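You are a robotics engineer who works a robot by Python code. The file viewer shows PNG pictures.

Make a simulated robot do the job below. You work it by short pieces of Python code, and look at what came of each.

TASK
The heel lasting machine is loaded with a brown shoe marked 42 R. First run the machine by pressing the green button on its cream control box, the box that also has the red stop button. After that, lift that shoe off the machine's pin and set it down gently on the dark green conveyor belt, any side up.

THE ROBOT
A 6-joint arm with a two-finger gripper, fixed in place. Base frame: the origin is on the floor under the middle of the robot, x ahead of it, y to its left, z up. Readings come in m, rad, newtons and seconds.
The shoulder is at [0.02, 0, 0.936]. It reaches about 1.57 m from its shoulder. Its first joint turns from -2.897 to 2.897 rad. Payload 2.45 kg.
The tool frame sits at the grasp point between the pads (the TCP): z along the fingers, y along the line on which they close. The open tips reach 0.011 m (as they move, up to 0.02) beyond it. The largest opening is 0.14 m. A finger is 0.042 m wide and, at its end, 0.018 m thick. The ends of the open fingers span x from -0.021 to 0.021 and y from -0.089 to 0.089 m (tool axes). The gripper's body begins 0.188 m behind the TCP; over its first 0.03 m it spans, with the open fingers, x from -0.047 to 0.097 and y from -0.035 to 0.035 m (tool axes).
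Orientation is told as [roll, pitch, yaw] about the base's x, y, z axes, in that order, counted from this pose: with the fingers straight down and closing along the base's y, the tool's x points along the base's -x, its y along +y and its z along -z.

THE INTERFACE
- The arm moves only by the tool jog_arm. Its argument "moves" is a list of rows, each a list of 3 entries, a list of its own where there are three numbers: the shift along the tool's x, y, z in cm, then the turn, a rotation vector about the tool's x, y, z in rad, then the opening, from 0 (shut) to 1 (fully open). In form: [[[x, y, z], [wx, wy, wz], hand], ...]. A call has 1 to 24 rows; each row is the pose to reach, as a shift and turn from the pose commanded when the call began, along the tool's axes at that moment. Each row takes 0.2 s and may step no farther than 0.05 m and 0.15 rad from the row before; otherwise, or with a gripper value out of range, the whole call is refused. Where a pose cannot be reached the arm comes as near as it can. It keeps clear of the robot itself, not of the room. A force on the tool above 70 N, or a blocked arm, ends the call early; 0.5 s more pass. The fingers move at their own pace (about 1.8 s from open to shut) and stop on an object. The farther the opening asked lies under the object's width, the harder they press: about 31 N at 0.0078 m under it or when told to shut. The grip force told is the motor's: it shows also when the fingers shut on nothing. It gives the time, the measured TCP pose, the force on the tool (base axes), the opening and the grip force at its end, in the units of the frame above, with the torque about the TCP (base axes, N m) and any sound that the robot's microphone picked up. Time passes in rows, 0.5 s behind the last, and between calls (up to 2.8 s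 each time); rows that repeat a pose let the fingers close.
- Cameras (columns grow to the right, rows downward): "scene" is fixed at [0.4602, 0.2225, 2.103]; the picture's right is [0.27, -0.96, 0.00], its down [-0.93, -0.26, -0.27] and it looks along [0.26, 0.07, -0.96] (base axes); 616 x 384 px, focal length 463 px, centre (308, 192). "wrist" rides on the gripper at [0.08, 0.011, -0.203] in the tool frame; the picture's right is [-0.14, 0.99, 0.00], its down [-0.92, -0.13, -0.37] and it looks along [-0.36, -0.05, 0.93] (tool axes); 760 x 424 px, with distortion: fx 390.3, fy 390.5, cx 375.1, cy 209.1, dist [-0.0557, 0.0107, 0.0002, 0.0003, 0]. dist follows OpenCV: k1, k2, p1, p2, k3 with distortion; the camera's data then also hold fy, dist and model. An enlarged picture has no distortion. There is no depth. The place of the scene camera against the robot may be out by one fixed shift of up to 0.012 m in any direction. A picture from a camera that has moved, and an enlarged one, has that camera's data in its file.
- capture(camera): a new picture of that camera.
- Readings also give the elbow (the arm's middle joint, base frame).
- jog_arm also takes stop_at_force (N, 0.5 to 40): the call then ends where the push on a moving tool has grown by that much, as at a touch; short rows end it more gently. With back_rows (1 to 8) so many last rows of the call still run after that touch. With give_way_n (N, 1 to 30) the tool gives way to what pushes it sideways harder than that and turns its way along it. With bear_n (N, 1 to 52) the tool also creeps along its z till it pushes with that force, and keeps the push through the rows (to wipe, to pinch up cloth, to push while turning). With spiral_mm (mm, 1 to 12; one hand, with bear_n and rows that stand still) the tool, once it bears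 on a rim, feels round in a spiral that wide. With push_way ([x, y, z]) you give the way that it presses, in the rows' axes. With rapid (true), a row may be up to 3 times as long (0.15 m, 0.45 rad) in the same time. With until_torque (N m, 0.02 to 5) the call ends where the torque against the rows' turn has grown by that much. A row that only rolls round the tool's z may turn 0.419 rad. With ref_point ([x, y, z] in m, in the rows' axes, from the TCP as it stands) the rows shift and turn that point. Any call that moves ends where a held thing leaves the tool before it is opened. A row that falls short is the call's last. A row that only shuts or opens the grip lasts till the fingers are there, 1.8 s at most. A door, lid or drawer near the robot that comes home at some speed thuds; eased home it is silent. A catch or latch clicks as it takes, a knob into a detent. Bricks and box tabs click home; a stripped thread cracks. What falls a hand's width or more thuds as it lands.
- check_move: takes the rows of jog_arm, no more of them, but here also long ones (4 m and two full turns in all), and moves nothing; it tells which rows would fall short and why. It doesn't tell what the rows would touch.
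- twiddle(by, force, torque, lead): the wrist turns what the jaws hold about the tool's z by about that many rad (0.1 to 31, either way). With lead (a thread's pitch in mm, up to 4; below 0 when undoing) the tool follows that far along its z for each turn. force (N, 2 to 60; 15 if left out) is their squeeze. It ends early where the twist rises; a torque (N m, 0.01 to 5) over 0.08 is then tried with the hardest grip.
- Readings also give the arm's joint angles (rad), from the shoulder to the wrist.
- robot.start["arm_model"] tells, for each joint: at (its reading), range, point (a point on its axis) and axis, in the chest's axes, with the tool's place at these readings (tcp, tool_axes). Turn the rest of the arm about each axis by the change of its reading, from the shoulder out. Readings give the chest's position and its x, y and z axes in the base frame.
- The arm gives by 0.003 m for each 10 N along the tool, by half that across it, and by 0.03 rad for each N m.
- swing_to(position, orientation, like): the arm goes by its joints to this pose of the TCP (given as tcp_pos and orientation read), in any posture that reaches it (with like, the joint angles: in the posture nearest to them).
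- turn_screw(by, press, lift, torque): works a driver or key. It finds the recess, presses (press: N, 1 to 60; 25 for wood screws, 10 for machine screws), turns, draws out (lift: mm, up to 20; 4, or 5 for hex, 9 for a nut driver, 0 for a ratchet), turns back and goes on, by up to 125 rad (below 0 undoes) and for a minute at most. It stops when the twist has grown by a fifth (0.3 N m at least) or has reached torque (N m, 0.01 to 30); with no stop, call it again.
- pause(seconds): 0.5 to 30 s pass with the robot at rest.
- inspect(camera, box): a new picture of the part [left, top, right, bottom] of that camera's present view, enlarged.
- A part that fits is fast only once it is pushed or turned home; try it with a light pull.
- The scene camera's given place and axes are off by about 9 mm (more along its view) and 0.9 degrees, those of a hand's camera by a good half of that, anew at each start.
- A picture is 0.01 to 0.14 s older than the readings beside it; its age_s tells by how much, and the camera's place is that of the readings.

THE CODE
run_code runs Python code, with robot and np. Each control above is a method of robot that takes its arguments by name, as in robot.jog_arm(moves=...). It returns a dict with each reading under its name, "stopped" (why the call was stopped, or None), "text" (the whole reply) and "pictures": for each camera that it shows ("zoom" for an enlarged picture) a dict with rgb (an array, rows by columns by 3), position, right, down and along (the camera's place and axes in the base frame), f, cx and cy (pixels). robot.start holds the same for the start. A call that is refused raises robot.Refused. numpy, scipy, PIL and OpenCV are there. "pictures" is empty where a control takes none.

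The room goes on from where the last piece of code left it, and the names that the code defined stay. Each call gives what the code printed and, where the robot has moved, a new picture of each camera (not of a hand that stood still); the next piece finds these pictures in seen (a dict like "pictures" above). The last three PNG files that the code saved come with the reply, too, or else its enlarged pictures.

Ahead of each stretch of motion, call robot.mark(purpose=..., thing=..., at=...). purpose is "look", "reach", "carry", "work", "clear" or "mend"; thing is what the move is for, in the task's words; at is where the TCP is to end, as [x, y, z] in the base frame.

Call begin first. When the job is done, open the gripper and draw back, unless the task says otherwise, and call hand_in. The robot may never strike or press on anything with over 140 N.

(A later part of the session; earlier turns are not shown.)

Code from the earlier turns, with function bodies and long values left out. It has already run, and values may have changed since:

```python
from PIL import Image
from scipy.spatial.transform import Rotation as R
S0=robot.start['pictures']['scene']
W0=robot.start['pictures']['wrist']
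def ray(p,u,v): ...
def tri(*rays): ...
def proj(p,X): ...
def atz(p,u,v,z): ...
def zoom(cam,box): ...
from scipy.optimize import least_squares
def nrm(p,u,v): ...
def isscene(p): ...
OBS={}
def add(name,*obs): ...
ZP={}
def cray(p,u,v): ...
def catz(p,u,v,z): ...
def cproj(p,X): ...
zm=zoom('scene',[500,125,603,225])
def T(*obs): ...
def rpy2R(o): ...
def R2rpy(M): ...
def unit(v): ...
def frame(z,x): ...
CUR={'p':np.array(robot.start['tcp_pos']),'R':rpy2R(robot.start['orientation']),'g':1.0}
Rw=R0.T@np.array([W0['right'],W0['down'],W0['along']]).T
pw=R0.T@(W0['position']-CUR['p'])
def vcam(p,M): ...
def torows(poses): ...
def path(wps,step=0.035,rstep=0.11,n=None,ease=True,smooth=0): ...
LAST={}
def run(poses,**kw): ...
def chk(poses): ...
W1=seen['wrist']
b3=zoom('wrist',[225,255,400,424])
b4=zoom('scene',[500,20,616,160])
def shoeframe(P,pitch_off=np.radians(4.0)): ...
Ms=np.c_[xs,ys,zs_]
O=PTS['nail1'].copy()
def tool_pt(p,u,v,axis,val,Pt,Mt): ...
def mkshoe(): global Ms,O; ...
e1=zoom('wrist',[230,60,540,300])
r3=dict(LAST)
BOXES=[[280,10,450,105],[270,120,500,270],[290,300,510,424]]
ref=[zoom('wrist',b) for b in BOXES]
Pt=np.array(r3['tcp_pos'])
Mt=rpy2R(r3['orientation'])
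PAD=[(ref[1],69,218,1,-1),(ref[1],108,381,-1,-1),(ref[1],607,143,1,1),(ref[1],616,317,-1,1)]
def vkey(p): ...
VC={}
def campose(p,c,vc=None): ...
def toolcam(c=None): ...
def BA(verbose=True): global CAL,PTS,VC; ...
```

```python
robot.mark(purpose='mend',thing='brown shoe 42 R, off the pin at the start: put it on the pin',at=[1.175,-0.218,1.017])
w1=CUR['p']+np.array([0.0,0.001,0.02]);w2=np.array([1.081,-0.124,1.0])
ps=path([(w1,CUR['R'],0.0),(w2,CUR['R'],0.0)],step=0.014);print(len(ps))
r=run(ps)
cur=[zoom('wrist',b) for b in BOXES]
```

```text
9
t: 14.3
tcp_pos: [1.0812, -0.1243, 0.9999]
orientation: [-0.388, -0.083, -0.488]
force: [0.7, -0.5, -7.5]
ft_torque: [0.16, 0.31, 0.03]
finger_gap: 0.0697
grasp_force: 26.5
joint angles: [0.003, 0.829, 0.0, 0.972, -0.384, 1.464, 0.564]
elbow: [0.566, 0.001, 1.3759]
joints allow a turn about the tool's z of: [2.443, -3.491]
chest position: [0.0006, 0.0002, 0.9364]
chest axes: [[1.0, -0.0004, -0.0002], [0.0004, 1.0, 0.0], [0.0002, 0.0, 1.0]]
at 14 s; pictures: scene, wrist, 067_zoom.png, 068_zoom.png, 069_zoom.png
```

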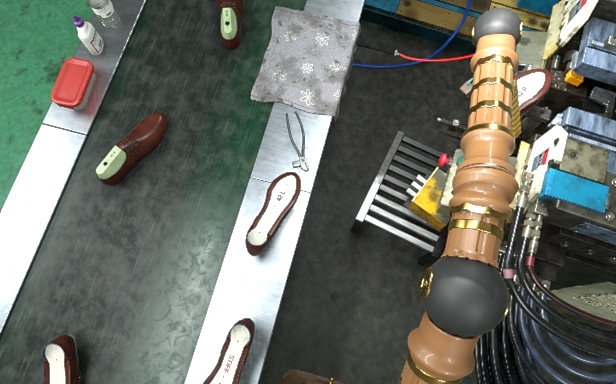

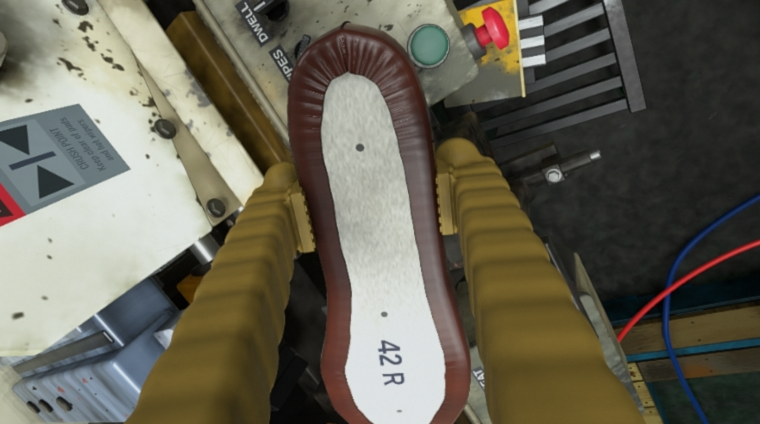

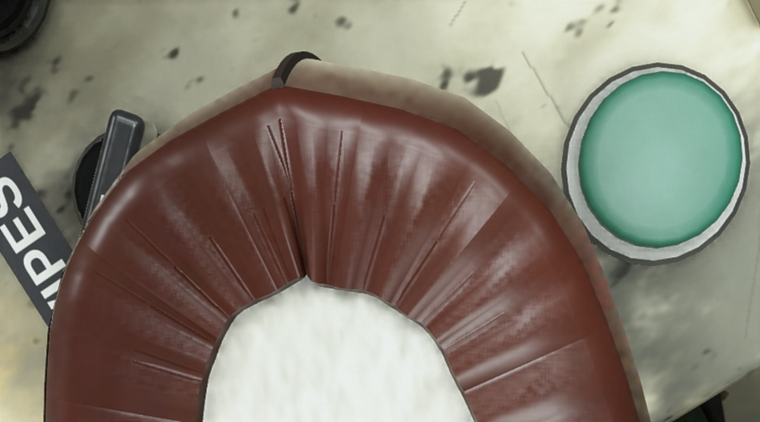

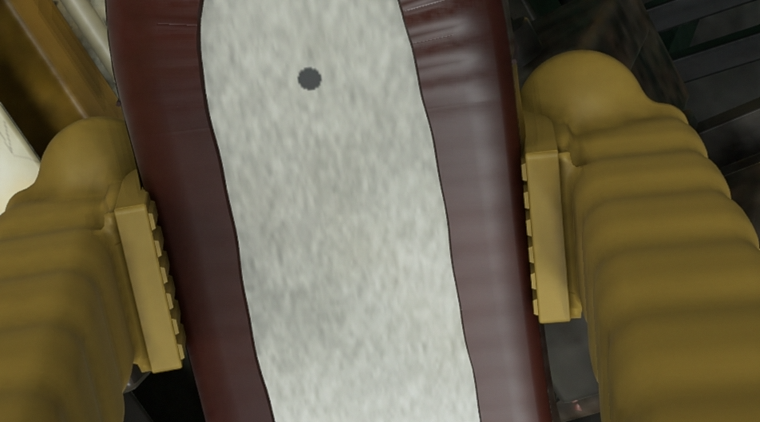

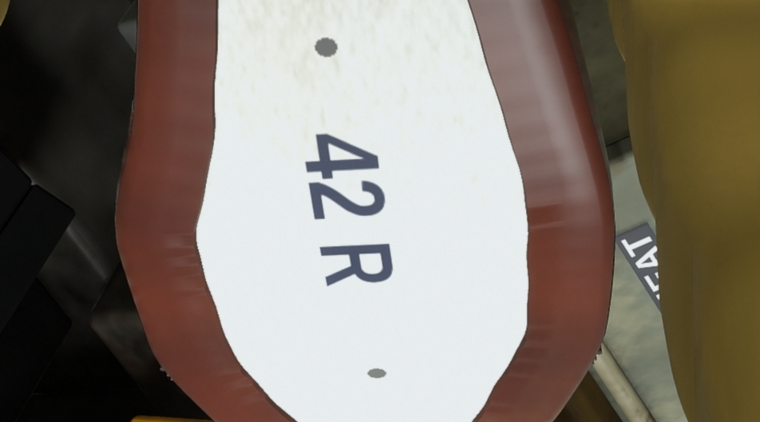

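```python
SH={k:Ms.T@(PTS[k]-O) for k in ['heelseam','collar','pleat','stL','stR','nail1','nail2','nail3','wrL','wrR','toein']}
def onsole(p,u,v,z):
    o,d=cray(p,u,v);o=Ms.T@(o-O);d=Ms.T@d;return o+d*(z-o[2])/d[2]
print(onsole(ref[2],552,234,0.0065),SH['wrR'],onsole(ref[2],205,283,0.008),SH['wrL'])
SH['wrR']=onsole(ref[2],552,234,0.006);SH['Rleg']=onsole(ref[2],343,338,0.008);SH['four']=onsole(ref[2],331,161,0.0075)
SH['pl']=onsole(ref[0],473,363,0.001);SH['pl2']=onsole(ref[0],245,293,0.002)
def pnp(obs,x0=None):
    o,M=toolcam();B=np.diag([-1.,1,-1])
    def f(x):
        Q=B@R.from_rotvec(x[3:]).as_matrix();out=[]
        for k,p,u,v in obs:
            q=M.T@(x[:3]+Q@SH[k]-o);out.append((q[:2]/q[2]-nrm(p,u,v))*1000)
        return np.concatenate(out)
    s=least_squares(f,np.array([0.039,0,-0.017,0,0,0]),x_scale=0.01)
    Q=B@R.from_rotvec(s.x[3:]).as_matrix()
    sd=np.sqrt(np.diag(np.linalg.inv(s.jac.T@s.jac)))*1.0
    print('origin',s.x[:3].round(4),'rot deg',np.degrees(s.x[3:]).round(2),'sd',sd[:3].round(4),np.degrees(sd[3:]).round(2),'res',s.fun.round(1))
    return s.x[:3],Q
pnp([('nail1',ref[1],317,64),('nail2',ref[2],340,64),('pleat',ref[0],321,251),('wrL',ref[2],205,283),('wrR',ref[2],552,234),('Rleg',ref[2],343,338),('four',ref[2],331,161),('pl',ref[0],473,363),('pl2',ref[0],245,293)])
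pnp([('nail1',cur[1],309,78),('nail2',cur[2],326,47),('nail3',cur[2],377,373),('pleat',cur[0],307,275),('wrL',cur[2],197,230),('wrR',cur[2],527,207),('Rleg',cur[2],327,287),('four',cur[2],316,134),('pl',cur[0],464,392),('pl2',cur[0],231,317)])
cur2=[zoom('wrist',b) for b in BOXES]
def blob(p,u,v,rad=22):
    g=p['rgb'].astype(float).mean(2);u0,v0=int(u),int(v);w=g[max(v0-rad,0):v0+rad+1,max(u0-rad,0):u0+rad+1]
    m=np.clip((np.median(w)+w.min())/2-w,0,None)>0;yy,xx=np.nonzero(m);return xx.mean()+max(u0-rad,0),yy.mean()+max(v0-rad,0),m.sum()
for a,b_ in [(1,(309,78)),(2,(326,47)),(2,(377,373))]: print(blob(cur[a],*b_),blob(cur2[a],*b_))
```

```text
[0.14062515 0.033213   0.0065    ] [0.14186867 0.03381882 0.00509063] [ 0.14229202 -0.03007371  0.008     ] [ 0.14062721 -0.02981465  0.00919671]
origin [ 0.041   0.0006 -0.0178] rot deg [-0.23 -0.19 -0.06] sd [0.0001 0.0001 0.0007] [0.38 0.3  0.05] res [ 0.1  0.   0.1  0.2  0.1  0.3 -0.4 -0.5  0.  -0.4  0.1  0.5  0.1  0.3
 -0.1 -0.2 -0.1 -0.1]
origin [ 0.0395 -0.0008 -0.0212] rot deg [ 4.53  5.87 -0.66] sd [0.0001 0.0001 0.0007] [0.37 0.22 0.05] res [ 0.9  0.4  0.   0.2 -0.2  1.   0.2  1.  -1.2  0.4  1.3 -0.1 -0.4 -1.3
  0.1 -0.9  0.1 -0.7 -0.9 -0.2]
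(np.float64(309.16), np.float64(78.4825), np.int64(400)) (np.float64(309.14143920595535), np.float64(78.47146401985111), np.int64(403))
(np.float64(325.6605504587156), np.float64(46.87155963302752), np.int64(327)) (np.float64(325.6951219512195), np.float64(46.875), np.int64(328))
(np.float64(376.469696969697), np.float64(372.8863636363636), np.int64(132)) (np.float64(376.469696969697), np.float64(372.8863636363636), np.int64(132))
at 14 s; pictures: 071_zoom.png, 072_zoom.png, 073_zoom.png
```

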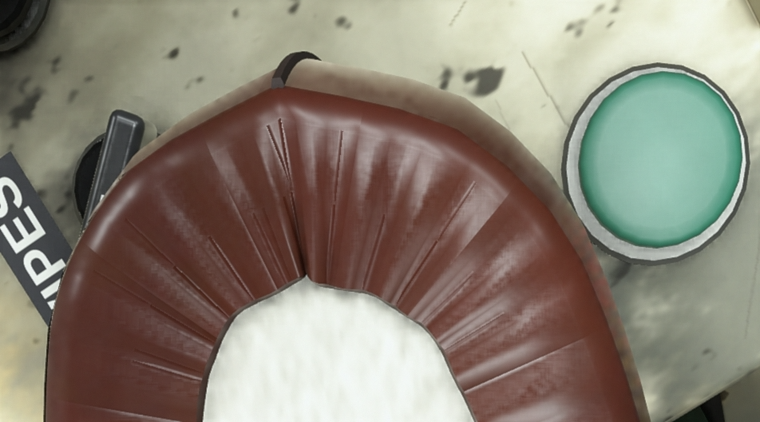

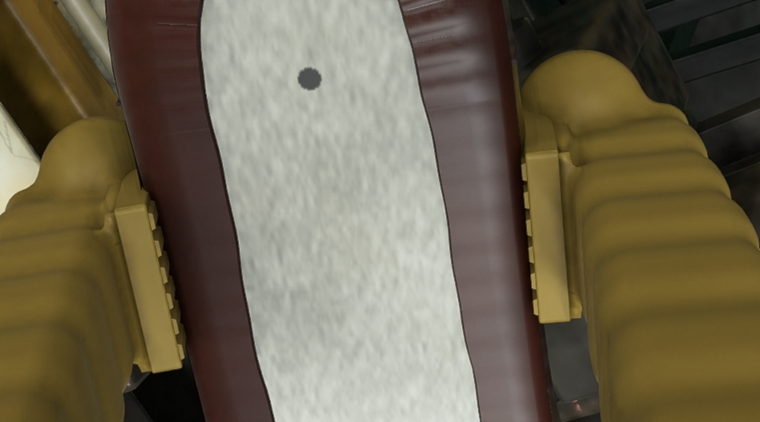

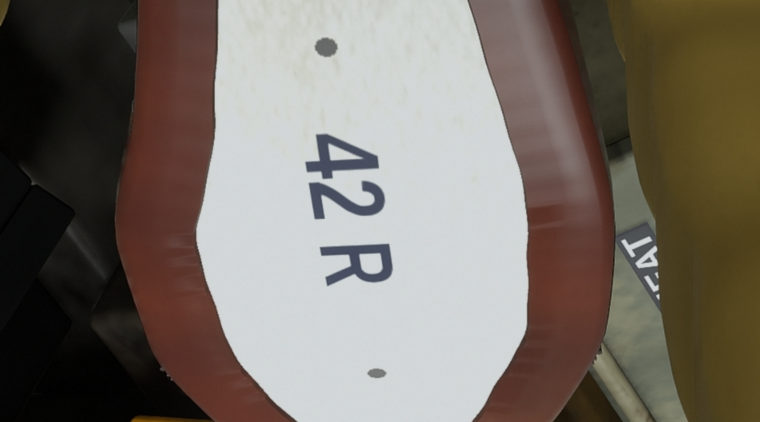

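```python
print('green',T((b4,612,235),(b3,330,337)))
PIN=PTS['pintip'].copy();yawm=np.radians(85.7)
def Rz(a): return R.from_euler('z',a).as_matrix()
Mm=Rz(yawm) # machine frame: x forward (toe), y to the near side
def mloc(X): return (np.array(X)-[PIN[0],PIN[1],0])@Mm
OB={'rest':([0.168,-0.045,0.97],[0.2,0.045,1.012]),'restpost':([0.16,-0.025,0.7],[0.225,0.025,0.97]),'block':([-0.03,-0.02,0.7],[0.032,0.02,0.945]),'pin':([-0.006,-0.006,0.9],[0.006,0.006,0.973]),
'wiperplate':([-0.2,-0.07,1.0],[-0.07,0.07,1.06])}
for s in (1,-1):
    def bx(a,b): 
        lo=[a[0],min(s*a[1],s*b[1]),a[2]];hi=[b[0],max(s*a[1],s*b[1]),b[2]];return lo,hi
    OB[f'blue{s}']=bx([-0.3,0.062,1.04],[0.0,0.125,1.105]);OB[f'wip{s}']=bx([-0.02,0.064,1.045],[0.024,0.106,1.065])
    OB[f'flap{s}']=bx([0.0,0.118,0.96],[0.054,0.33,1.012]);OB[f'guard{s}']=bx([-0.05,0.12,1.0],[0.035,0.33,1.125]);OB[f'yel{s}']=bx([-0.05,0.065,1.0],[-0.015,0.10,1.035]);OB[f'rust{s}']=bx([-0.08,0.075,0.85],[0.02,0.16,0.97])
prof=[(-0.054,0.005,-0.05),(-0.04,0.025,-0.088),(-0.01,0.035,-0.088),(0.03,0.036,-0.088),(0.065,0.039,-0.088),(0.1,0.043,-0.072),(0.14,0.05,-0.05),(0.19,0.045,-0.04),(0.225,0.03,-0.035),(0.25,0.005,-0.015)]
SC=[]
for x in np.linspace(-0.054,0.25,40):
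    w=np.interp(x,[p[0] for p in prof],[p[1] for p in prof]);zb_=np.interp(x,[p[0] for p in prof],[p[2] for p in prof])
    for f,ww in [(0,1),(0.3,1),(0.65,0.8),(1,0.4)]:
        for s in (-1,0,1): SC.append([x,s*w*ww,0.005*(f==0)+zb_*f])
SC=np.array(SC)
def handcloud(gap):
    P=[]
    for z in np.linspace(0.02,-0.188,22):
        yo=np.interp(z,[-0.188,-0.01,0.02],[0.04,gap/2+0.022,gap/2+0.019])
        for x in (-0.021,0,0.021):
            for s in (-1,1): P+=[[x,s*yo,z],[x,s*(yo-0.019),z]]
    for z in (-0.188,-0.22,-0.26):
        for x in np.linspace(-0.047,0.1,6):
            for y in (-0.045,0,0.045): P.append([x,y,z])
    return np.array(P)
def clear(poses,inh=None,gap=0.07,skip=()):
    best={}
    for i,(p,M,g) in enumerate(poses):
        cl={'hand':handcloud(gap)@M.T+p}
        if inh is not None: cl['shoe']=(SC@inh[1].T+inh[0])@M.T+p
        for nm,C in cl.items():
            L=mloc(C)
            for k,(lo,hi) in OB.items():
                d=np.linalg.norm(np.maximum(np.maximum(lo-L,L-hi),0),axis=1).min()
                if k not in skip and d<best.get((nm,k),(9,))[0]: best[(nm,k)]=(round(d,3),i)
    print(sorted([(v,k) for k,v in best.items()])[:7])
inh=pnp([('nail1',cur[1],309,78),('nail2',cur[2],326,47),('nail3',cur[2],377,373),('pleat',cur[0],307,275),('wrL',cur[2],197,230),('wrR',cur[2],527,207),('Rleg',cur[2],327,287),('four',cur[2],316,134),('pl',cur[0],464,392),('pl2',cur[0],231,317)])
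Qx=np.diag([-1.,1,-1])@R.from_rotvec(np.radians([1.0,6.0,-0.6])).as_matrix()
def Mtool(yaw): return Rz(np.radians(yaw))@Qx.T
Mhalf=CUR['R']@R.from_rotvec(R.from_matrix(CUR['R'].T@Mtool(-22)).as_rotvec()*0.5).as_matrix()
pl=np.array([PIN[0],PIN[1],0])+Mm@np.array([0.135,0,1.092])
wps=[([1.088,-0.11,1.06],Mhalf,0),([1.115,-0.098,1.10],Mtool(8),0),([1.16,-0.1,1.10],Mtool(58),0),(pl,Mtool(85.7),0)]
ps=path(wps,step=0.022,rstep=0.125,smooth=1.5);print(len(ps),pl);clear(ps,inh);chk(ps)
print(proj(vcam(pl,Mtool(85.7)),PIN),proj(vcam(pl,Mtool(85.7)),PTS['pinbase']))
```

```text
green (array([ 1.1822, -0.3706,  1.075 ]), array([0.0223, 0.0223]))
origin [ 0.0395 -0.0008 -0.0212] rot deg [ 4.53  5.87 -0.66] sd [0.0001 0.0001 0.0007] [0.37 0.22 0.05] res [ 0.9  0.4  0.   0.2 -0.2  1.   0.2  1.  -1.2  0.4  1.3 -0.1 -0.4 -1.3
  0.1 -0.9  0.1 -0.7 -0.9 -0.2]
21 [ 1.18236305 -0.12281823  1.092     ]
[((np.float64(0.008), 6), ('shoe', 'rest')), ((np.float64(0.011), 1), ('shoe', 'wip-1')), ((np.float64(0.012), 2), ('hand', 'rest')), ((np.float64(0.019), 0), ('hand', 'flap1')), ((np.float64(0.027), 0), ('shoe', 'flap-1')), ((np.float64(0.029), 0), ('shoe', 'blue-1')), ((np.float64(0.03), 0), ('shoe', 'guard-1'))]
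would fall short: row 21 (row 21: the arm is stretched; short by 0.003 m and 0.035 rad; no clear posture reaches the last pose from here; it does with the tool turned by [-0.035, -0.524, -0.052] rad about the base axes)
[350.2758725  -40.24655781] [353.35484488 -35.87442931]
at 14 s; pictures: scene, wrist
```

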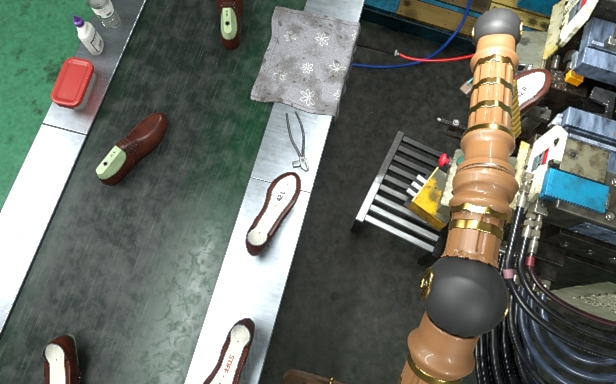

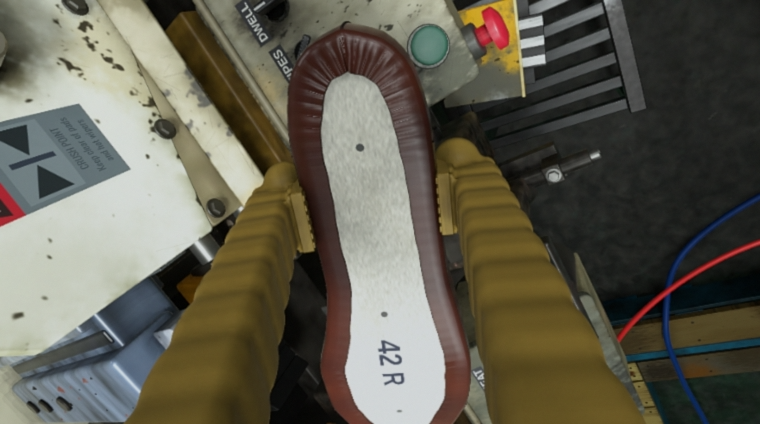

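```python
SHD=np.array([0.0199,0,0.9367])
def reach(p,M): return np.linalg.norm(np.array(p)-0.32*M[:,2]-SHD)
def Ry(a): return R.from_euler('y',a).as_matrix()
LO=np.array([v[0] for v in OB.values()]);HI=np.array([v[1] for v in OB.values()])
HC=handcloud(0.07)
def mind(p,M,C):
    L=mloc(C@M.T+p)[:,None,:]
    return np.sqrt((np.maximum(np.maximum(LO-L,L-HI),0)**2).sum(2)).min()
CL=np.r_[HC[::2],(SC@inh[1].T+inh[0])[::2]]
def Mlean(yaw,lean): return Ry(-np.radians(lean))@Mtool(yaw)
pD=np.array([PIN[0],PIN[1],0])+Mm@np.array([0.088,0,1.072]);MD=Mlean(85.7,4.0);print(pD,reach(pD,MD))
def mk(x):
    M1=Rz(x[3])@CUR['R'];M1=M1@R.from_rotvec(R.from_matrix(M1.T@Mlean(-28+np.degrees(x[3]),6)).as_rotvec()*x[4]).as_matrix()
    return [(x[:3],M1,0),(x[5:8],Mlean(8,6),0),(x[8:11],Mlean(58,6),0),(pD,MD,0)]
def cost(x):
    ps=path(mk(x),step=0.022,rstep=0.125,smooth=1.5,n=24)
    d=np.array([mind(p,M,CL) for p,M,g in ps]);rr=np.array([reach(p,M) for p,M,g in ps])
    P=np.array([CUR['p']]+[p for p,_,_ in ps])
    return (np.maximum(0.028-d,0)**2).sum()*1e4+(np.maximum(rr-1.238,0)**2).sum()*1e5+3*np.linalg.norm(np.diff(P,axis=0),axis=1).sum()
x=np.array([1.08,-0.115,1.055,0.05,0.4,1.10,-0.10,1.11,1.14,-0.105,1.105]);best=cost(x);rng=np.random.default_rng(0);sc=np.array([.005]*3+[.04,.1]+[.006]*6)
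import time;t0=time.time()
while time.time()-t0<20:
    y=x+rng.normal(size=11)*sc*(rng.random(11)<0.35);y[4]=np.clip(y[4],0,1);c=cost(y)
    if c<best: x,best=y,c
print(x.round(3),best)
ps=path(mk(x),step=0.022,rstep=0.125,smooth=1.5);print(len(ps));clear(ps,inh)
print([round(mind(p,M,CL),3) for p,M,g in ps]);print([round(reach(p,M),3) for p,M,g in ps]);chk(ps)
```

```text
[ 1.17883905 -0.16968593  1.072     ] 1.2328321408075558
[ 1.052 -0.113  1.07   0.312  0.     1.09  -0.13   1.133  1.172 -0.133
  1.184] 5.737058787656297
23
[((np.float64(0.014), 0), ('shoe', 'wip-1')), ((np.float64(0.016), 22), ('shoe', 'rest')), ((np.float64(0.017), 0), ('hand', 'flap1')), ((np.float64(0.017), 0), ('hand', 'rest')), ((np.float64(0.027), 11), ('shoe', 'guard1')), ((np.float64(0.028), 19), ('shoe', 'wip1')), ((np.float64(0.028), 22), ('shoe', 'pin'))]
[np.float64(0.014), np.float64(0.021), np.float64(0.03), np.float64(0.026), np.float64(0.033), np.float64(0.038), np.float64(0.034), np.float64(0.032), np.float64(0.035), np.float64(0.044), np.float64(0.037), np.float64(0.031), np.float64(0.028), np.float64(0.029), np.float64(0.042), np.float64(0.047), np.float64(0.043), np.float64(0.036), np.float64(0.034), np.float64(0.028), np.float64(0.031), np.float64(0.02), np.float64(0.016)]
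[np.float64(1.147), np.float64(1.139), np.float64(1.128), np.float64(1.121), np.float64(1.116), np.float64(1.114), np.float64(1.118), np.float64(1.123), np.float64(1.131), np.float64(1.145), np.float64(1.159), np.float64(1.173), np.float64(1.188), np.float64(1.204), np.float64(1.219), np.float64(1.23), np.float64(1.236), np.float64(1.238), np.float64(1.236), np.float64(1.235), np.float64(1.234), np.float64(1.233), np.float64(1.233)]
every row is in reach
at 14 s; pictures: scene, wrist
```

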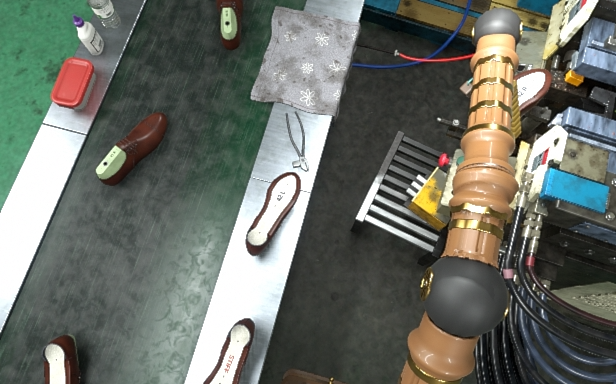

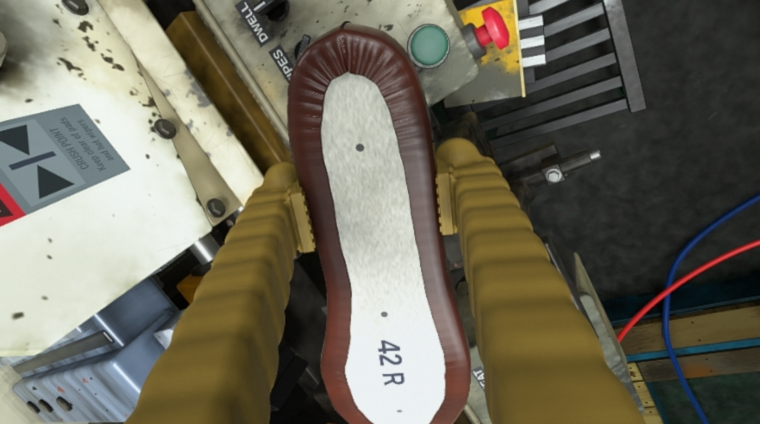

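```python
pD=np.array([PIN[0],PIN[1],0])+Mm@np.array([0.085,0,1.078])
x=np.array([1.056,-0.112,1.07,0.28,0.15,1.085,-0.11,1.125,1.145,-0.11,1.128])
ps=path(mk(x),step=0.022,rstep=0.125,smooth=1.5);print(len(ps));clear(ps,inh)
print([float(round(mind(p,M,CL),3)) for p,M,g in ps]);print([float(round(reach(p,M),3)) for p,M,g in ps])
print(np.array([p for p,_,_ in ps]).round(3))
rows=np.array([R.from_matrix(a[1].T@b[1]).magnitude() for a,b in zip(ps[:-1],ps[1:])]);print(rows.max())
```

```text
21
[((np.float64(0.014), 0), ('shoe', 'wip-1')), ((np.float64(0.016), 0), ('shoe', 'rest')), ((np.float64(0.017), 0), ('hand', 'flap1')), ((np.float64(0.017), 0), ('hand', 'rest')), ((np.float64(0.017), 17), ('shoe', 'wip1')), ((np.float64(0.028), 17), ('shoe', 'blue1')), ((np.float64(0.029), 0), ('shoe', 'flap-1'))]
[0.014, 0.021, 0.029, 0.024, 0.033, 0.046, 0.046, 0.046, 0.048, 0.05, 0.048, 0.043, 0.04, 0.036, 0.035, 0.036, 0.021, 0.017, 0.024, 0.023, 0.022]
[1.147, 1.139, 1.128, 1.12, 1.115, 1.112, 1.114, 1.117, 1.123, 1.133, 1.141, 1.151, 1.16, 1.17, 1.18, 1.189, 1.201, 1.212, 1.223, 1.231, 1.235]
[[ 1.079 -0.123  1.007]
 [ 1.073 -0.12   1.022]
 [ 1.066 -0.117  1.041]
 [ 1.063 -0.114  1.059]
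 [ 1.063 -0.112  1.075]
 [ 1.067 -0.111  1.09 ]
 [ 1.073 -0.111  1.103]
 [ 1.08  -0.11   1.114]
 [ 1.088 -0.11   1.121]
 [ 1.096 -0.11   1.125]
 [ 1.104 -0.11   1.126]
 [ 1.112 -0.11   1.126]
 [ 1.12  -0.11   1.127]
 [ 1.129 -0.11   1.127]
 [ 1.137 -0.111  1.127]
 [ 1.145 -0.117  1.122]
 [ 1.153 -0.127  1.115]
 [ 1.161 -0.141  1.103]
 [ 1.17  -0.156  1.091]
 [ 1.176 -0.167  1.082]
 [ 1.179 -0.173  1.078]]
0.11990984865954062
at 14 s; pictures: none, as the robot has not moved
```

```python
x=np.array([1.056,-0.112,1.07,0.28,0.15,1.088,-0.108,1.125,1.158,-0.104,1.125])
ps=path(mk(x),step=0.021,rstep=0.115,smooth=1.5);print(len(ps));clear(ps,inh);print(max(reach(p,M) for p,M,g in ps))
r=run(ps)
cur=[zoom('wrist',b) for b in BOXES]
```

```text
22
[((np.float64(0.014), 0), ('shoe', 'wip-1')), ((np.float64(0.016), 0), ('hand', 'rest')), ((np.float64(0.016), 0), ('shoe', 'rest')), ((np.float64(0.017), 0), ('hand', 'flap1')), ((np.float64(0.023), 18), ('shoe', 'wip1')), ((np.float64(0.029), 0), ('shoe', 'flap-1')), ((np.float64(0.03), 0), ('shoe', 'restpost'))]
1.235334313746276
t: 19.1
tcp_pos: [1.1741, -0.1553, 1.0901]
orientation: [-0.108, -0.114, 1.418]
force: [-0.3, -0.3, -8.2]
ft_torque: [-0.24, 0.09, 0.02]
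finger_gap: 0.0685
grasp_force: 29.8
joint angles: [0.164, 0.913, 0.0, 0.6, 0.113, 1.522, -1.574]
elbow: [0.5965, -0.0971, 1.3259]
joints allow a turn about the tool's z of: [4.538, -1.396]
the forearm leant on something, up to 55 N
chest position: [0.0006, 0.0002, 0.9364]
chest axes: [[1.0, -0.0004, -0.0003], [0.0004, 1.0, 0.0], [0.0003, 0.0, 1.0]]
hardest press of base, trunk or arm so far: 34 N
stops so far: 1
stopped in row 22: the arm was blocked (forearm on something outside); the commanded pose is now the measured one
at 19 s; hardest press of base, trunk or arm so far: 34 N; pictures: scene, wrist, 079_zoom.png, 080_zoom.png, 081_zoom.png
```

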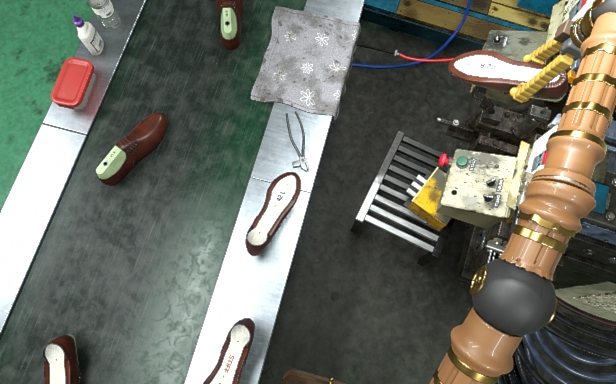

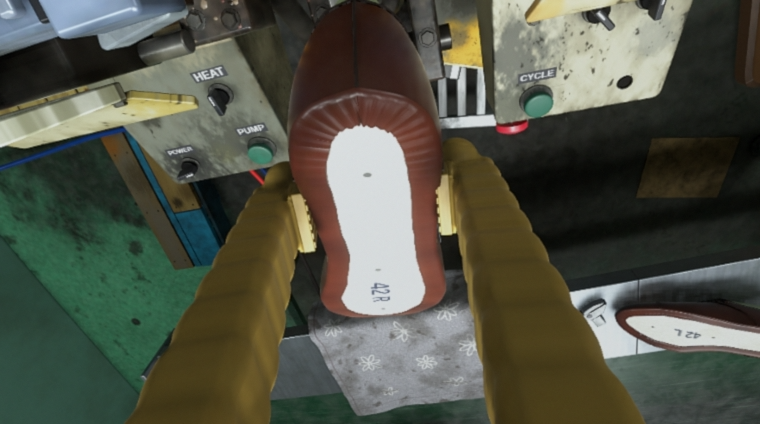

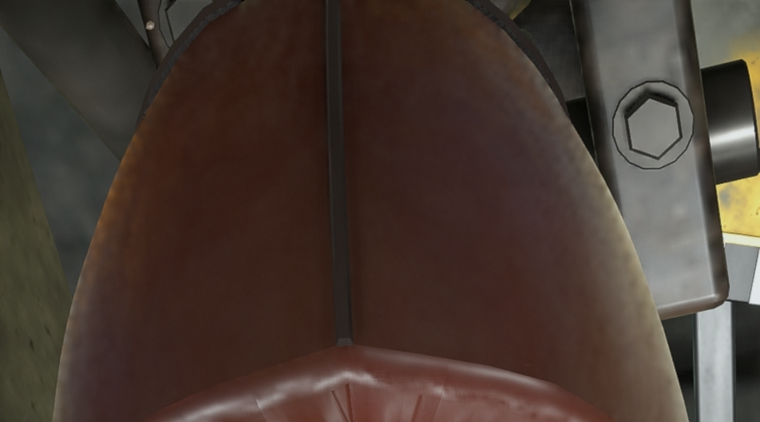

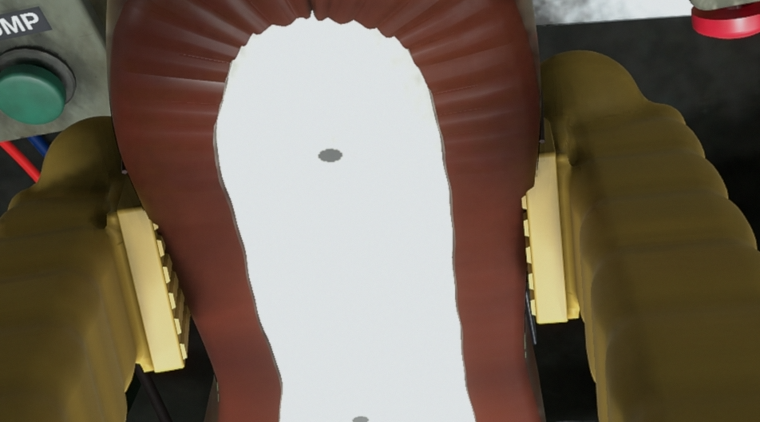

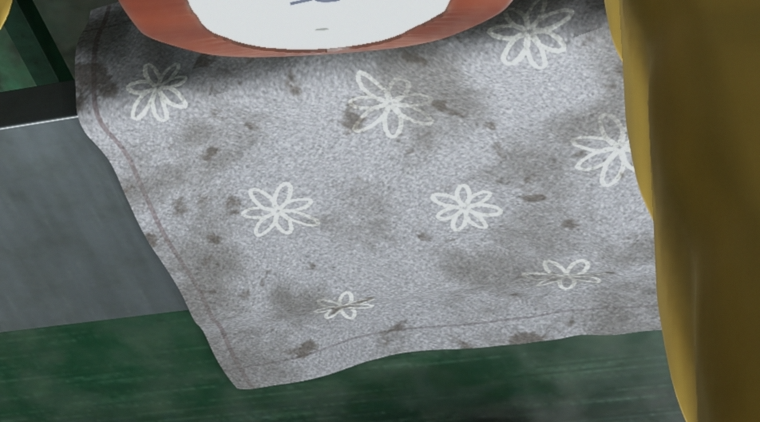

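```python
W5=seen['wrist'];S5=seen['scene'];r5=dict(LAST)
f1=zoom('scene',[440,130,616,330])
f2=zoom('scene',[440,10,600,130])
f3=zoom('wrist',[300,225,470,330])
def crop(p,box,s=4,name='c.png'):
    im=Image.fromarray(p['rgb']).crop(box);im=im.resize((im.width*s,im.height*s),Image.BICUBIC);im.save(name)
```

```text
at 19 s; hardest press of base, trunk or arm so far: 34 N; pictures: 083_zoom.png, 084_zoom.png, 085_zoom.png
```

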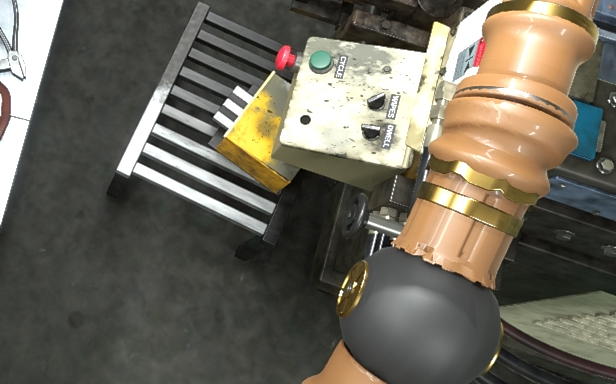

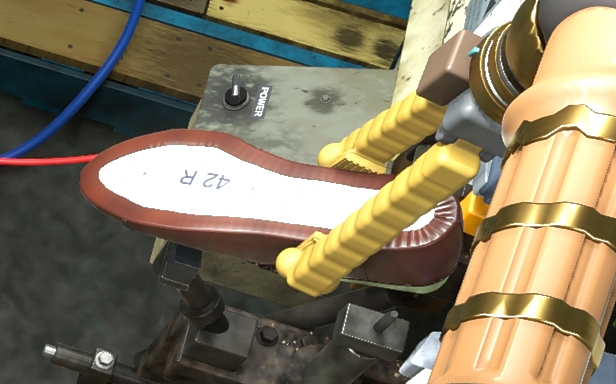

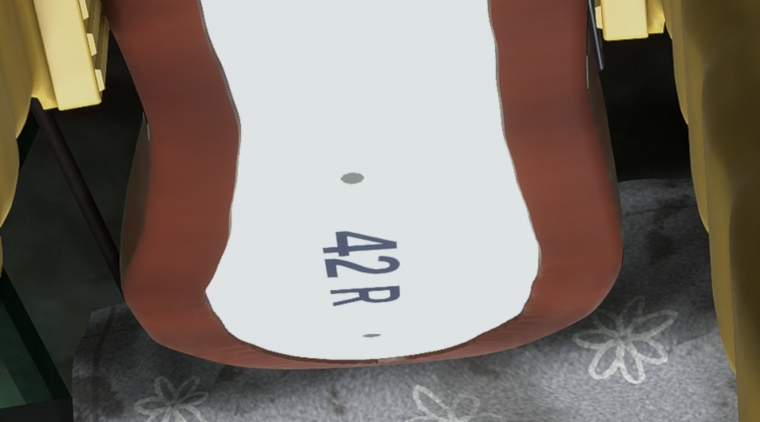

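```python
crop(W1,(0,0,260,360),3,'w1crop.png');crop(S0,(440,120,616,384),4,'s0crop.png');crop(W0,(0,0,240,424),2,'w0crop.png')
```

```text
at 19 s; hardest press of base, trunk or arm so far: 34 N; pictures: w1crop.png, s0crop.png, w0crop.png
```

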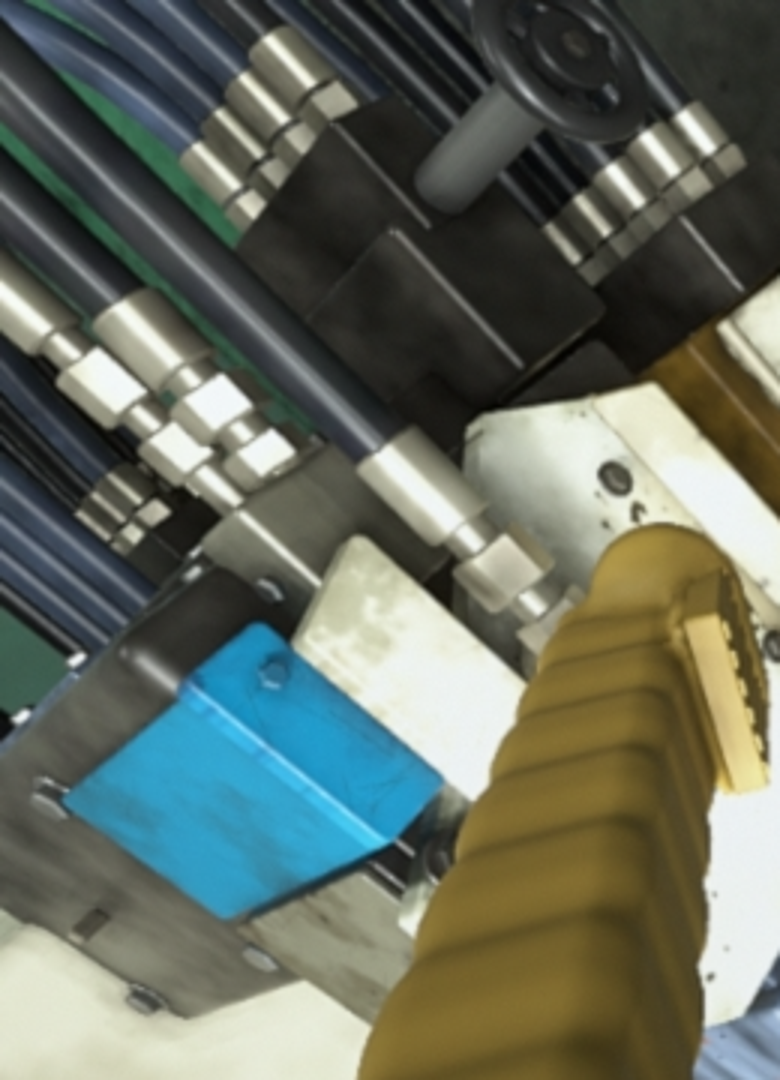

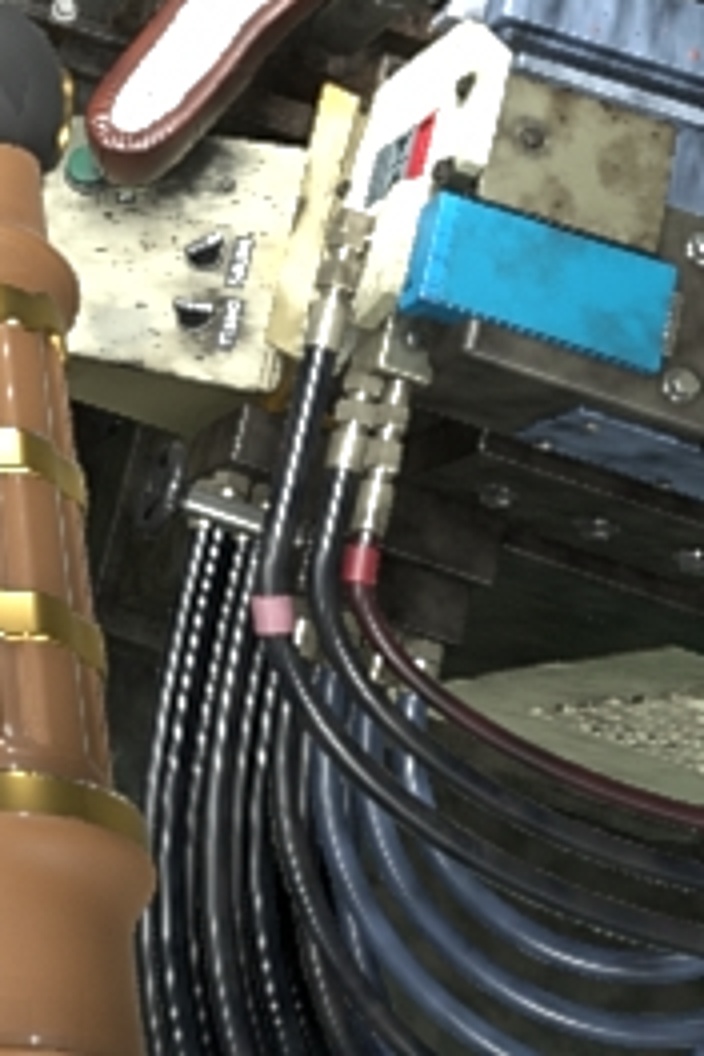

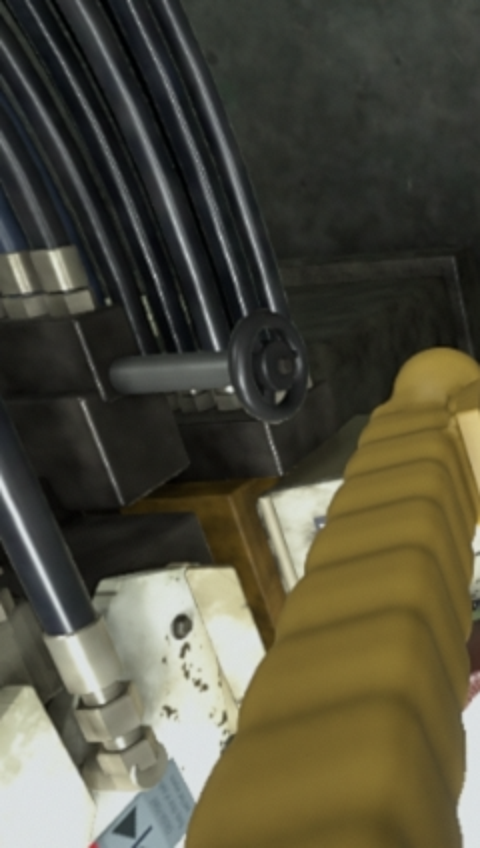

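```python
def w1(u,v): return (W1,u/3-0.33,v/3-0.33)
print('blue front near',T((zm,340,270),w1(183,688)),'front far',T((zm,378,170),w1(390,843)),'back near',T((zm,572,336),w1(64,803)),'back far',T((zm,590,235),w1(228,918)))
print('bolt',T((zm,595,348),w1(50,797)),T((zm,450,112),w1(260,957)))
AM=robot.start['arm_model']
def fk(q):
    Tm=np.eye(4);pts=[];axs=[]
    for j in range(7):
        a=np.array(AM['axis'][j]);p=np.array(AM['point'][j])
        pts.append((Tm@np.r_[p,1])[:3]+[0.0005,0.0002,0.9364]);axs.append(Tm[:3,:3]@a)
        if np.any(a):
            Q=R.from_rotvec(unit(a)*(q[j]-AM['at'][j])).as_matrix();A=np.eye(4);A[:3,:3]=Q;A[:3,3]=p-Q@p;Tm=Tm@A
    return np.array(pts),np.array(axs),(Tm@np.r_[AM['tcp'],1])[:3]+[0.0005,0.0002,0.9364],Tm[:3,:3]@np.array(AM['tool_axes']).T
pts,axs,t,Mf=fk(r5['joint angles']);print(pts.round(3),axs.round(3),t)
for p in pts: print(cproj(S5,p).round())
inh=pnp([('nail1',cur[1],330,155),('nail2',f3,352,178),('nail3',f3,372,335),('pleat',cur[1],313,13),('wrL',f3,206,291),('Rleg',f3,333,306),('four',f3,336,231),('heelseam',cur[0],344,348)])
Pt=np.array(r5['tcp_pos']);Mt=rpy2R(r5['orientation'])
Msw=Mt@inh[1];Osw=Pt+Mt@inh[0];print(Msw.T.round(3),Osw,'TCP in shoe',(inh[1].T@-inh[0]).round(4))
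for k in ['nail1','nail2','nail3','toein']: print(k,cproj(f2,Osw+Msw@SH[k]).round())
clear([(Pt,Mt,0)],inh)
```

```text
blue front near (array([ 0.8497, -0.1991,  1.1582]), array([0.0013, 0.0013])) front far (array([ 0.915 , -0.2145,  1.1526]), array([0.0006, 0.0006])) back near (array([ 0.8444, -0.3279,  1.1561]), array([0.0004, 0.0004])) back far (array([ 0.9051, -0.3324,  1.1556]), array([0.0014, 0.0014]))
bolt (array([ 0.8405, -0.3416,  1.1534]), array([0.0017, 0.0017])) (array([ 0.922 , -0.2233,  1.199 ]), array([0.0136, 0.0136]))
[[ 0.02   0.     0.72 ]
 [ 0.02   0.     0.937]
 [ 0.184 -0.027  1.065]
 [ 0.596 -0.095  1.327]
 [ 0.766 -0.123  1.385]
 [ 1.135 -0.184  1.406]
 [ 1.143 -0.178  1.337]] [[ 0.     0.    -1.   ]
 [ 0.163  0.987  0.   ]
 [ 0.     0.     0.   ]
 [ 0.163  0.987  0.   ]
 [ 0.985 -0.163  0.058]
 [ 0.156  0.981  0.113]
 [ 0.123  0.094 -0.988]] [ 1.17432209 -0.15436345  1.09035201]
[345. 518.]
[353. 559.]
[392. 499.]
[513. 294.]
[560. 193.]
[624.   7.]
[598.  26.]
origin [ 0.029   0.0012 -0.0319] rot deg [-0.69 37.07 -3.21] sd [0.0003 0.0001 0.0013] [0.67 0.23 0.2 ] res [-0.8 -0.2  0.3 -0.1  0.1  1.8 -0.4  2.2  0.4  0.3 -0.2 -1.1 -0.2 -1.5
  0.7 -1.5]
[[ 0.25   0.83  -0.498]
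 [-0.968  0.213 -0.13 ]
 [-0.001  0.515  0.857]] [ 1.16462425 -0.18662768  1.11816031] TCP in shoe [ 0.0424  0.0012 -0.0079]
nail1 [396. 213.]
nail2 [263. 189.]
nail3 [155. 173.]
toein [107. 171.]
[((np.float64(0.0), 0), ('shoe', 'rest')), ((np.float64(0.012), 0), ('shoe', 'restpost')), ((np.float64(0.027), 0), ('shoe', 'blue1')), ((np.float64(0.027), 0), ('shoe', 'wip1')), ((np.float64(0.047), 0), ('shoe', 'yel1')), ((np.float64(0.049), 0), ('shoe', 'wip-1')), ((np.float64(0.055), 0), ('shoe', 'blue-1'))]
at 19 s; hardest press of base, trunk or arm so far: 34 N; pictures: none, as the robot has not moved
```

```python
print(W5['position'],vcam(Pt,Mt)['position'],f3['position'],cur[1]['position'])
g1=zoom('wrist',[470,0,680,140])
g2=zoom('wrist',[140,50,320,190])
g3=zoom('scene',[445,40,575,120])
for k in ['button','boxbolt']: print(k,cproj(g1,PTS[k]).round())
print('pump',cproj(g2,PTS['pump']).round())
for k in ['pintip','rest0','rest1','bolt','boltG']: print(k,cproj(g3,PTS[k]).round())
for k in ['nail1','nail2','nail3','toein','Rleg','four']: print(k,cproj(g3,Osw+Msw@SH[k]).round())
```

```text
[ 1.1244 -0.2507  1.2819] [ 1.12518503 -0.25399946  1.28097814] [ 1.1244 -0.2507  1.2819] [ 1.1244 -0.2507  1.2819]
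button [271. 336.]
boxbolt [263.  94.]
pump [492. 329.]
pintip [482. 325.]
rest0 [158. 248.]
rest1 [195. 259.]
bolt [ 53. 391.]
boltG [379.   6.]
nail1 [484. 175.]
nail2 [288. 141.]
nail3 [127. 117.]
toein [ 57. 113.]
Rleg [184. 112.]
four [255. 128.]
at 19 s; hardest press of base, trunk or arm so far: 34 N; pictures: 086_zoom.png, 087_zoom.png, 088_zoom.png
```

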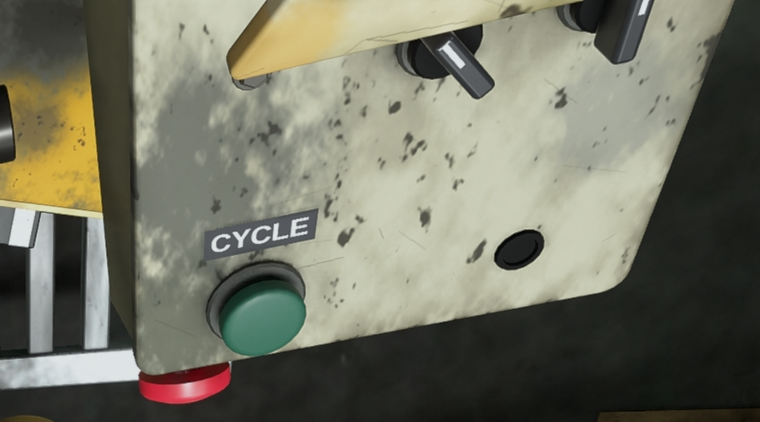

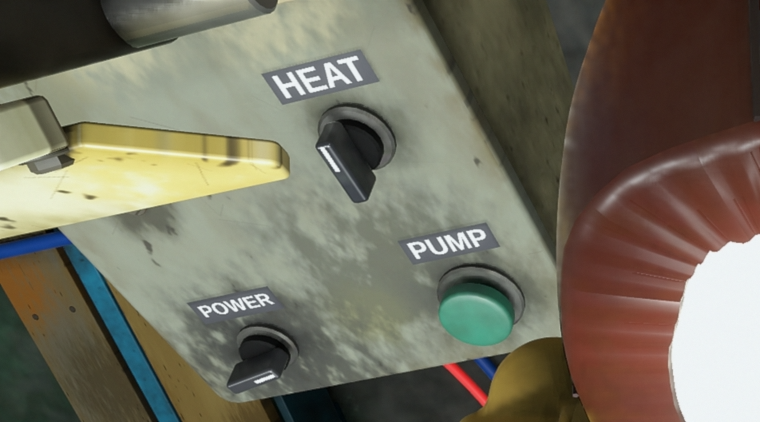

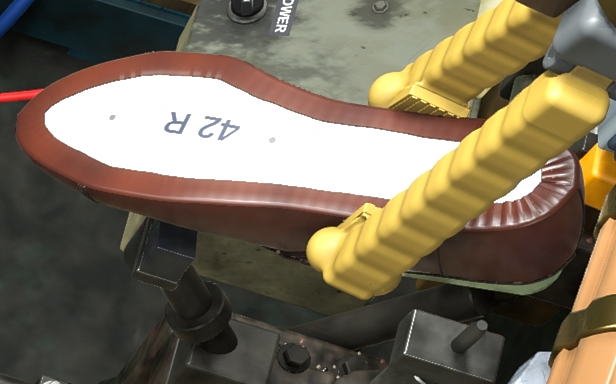

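```python
g4=zoom('wrist',[570,270,760,375])
g5=zoom('scene',[420,135,523,215])
g6=zoom('scene',[470,20,573,84])
```

```text
at 19 s; hardest press of base, trunk or arm so far: 34 N; pictures: 089_zoom.png, 090_zoom.png, 091_zoom.png
```

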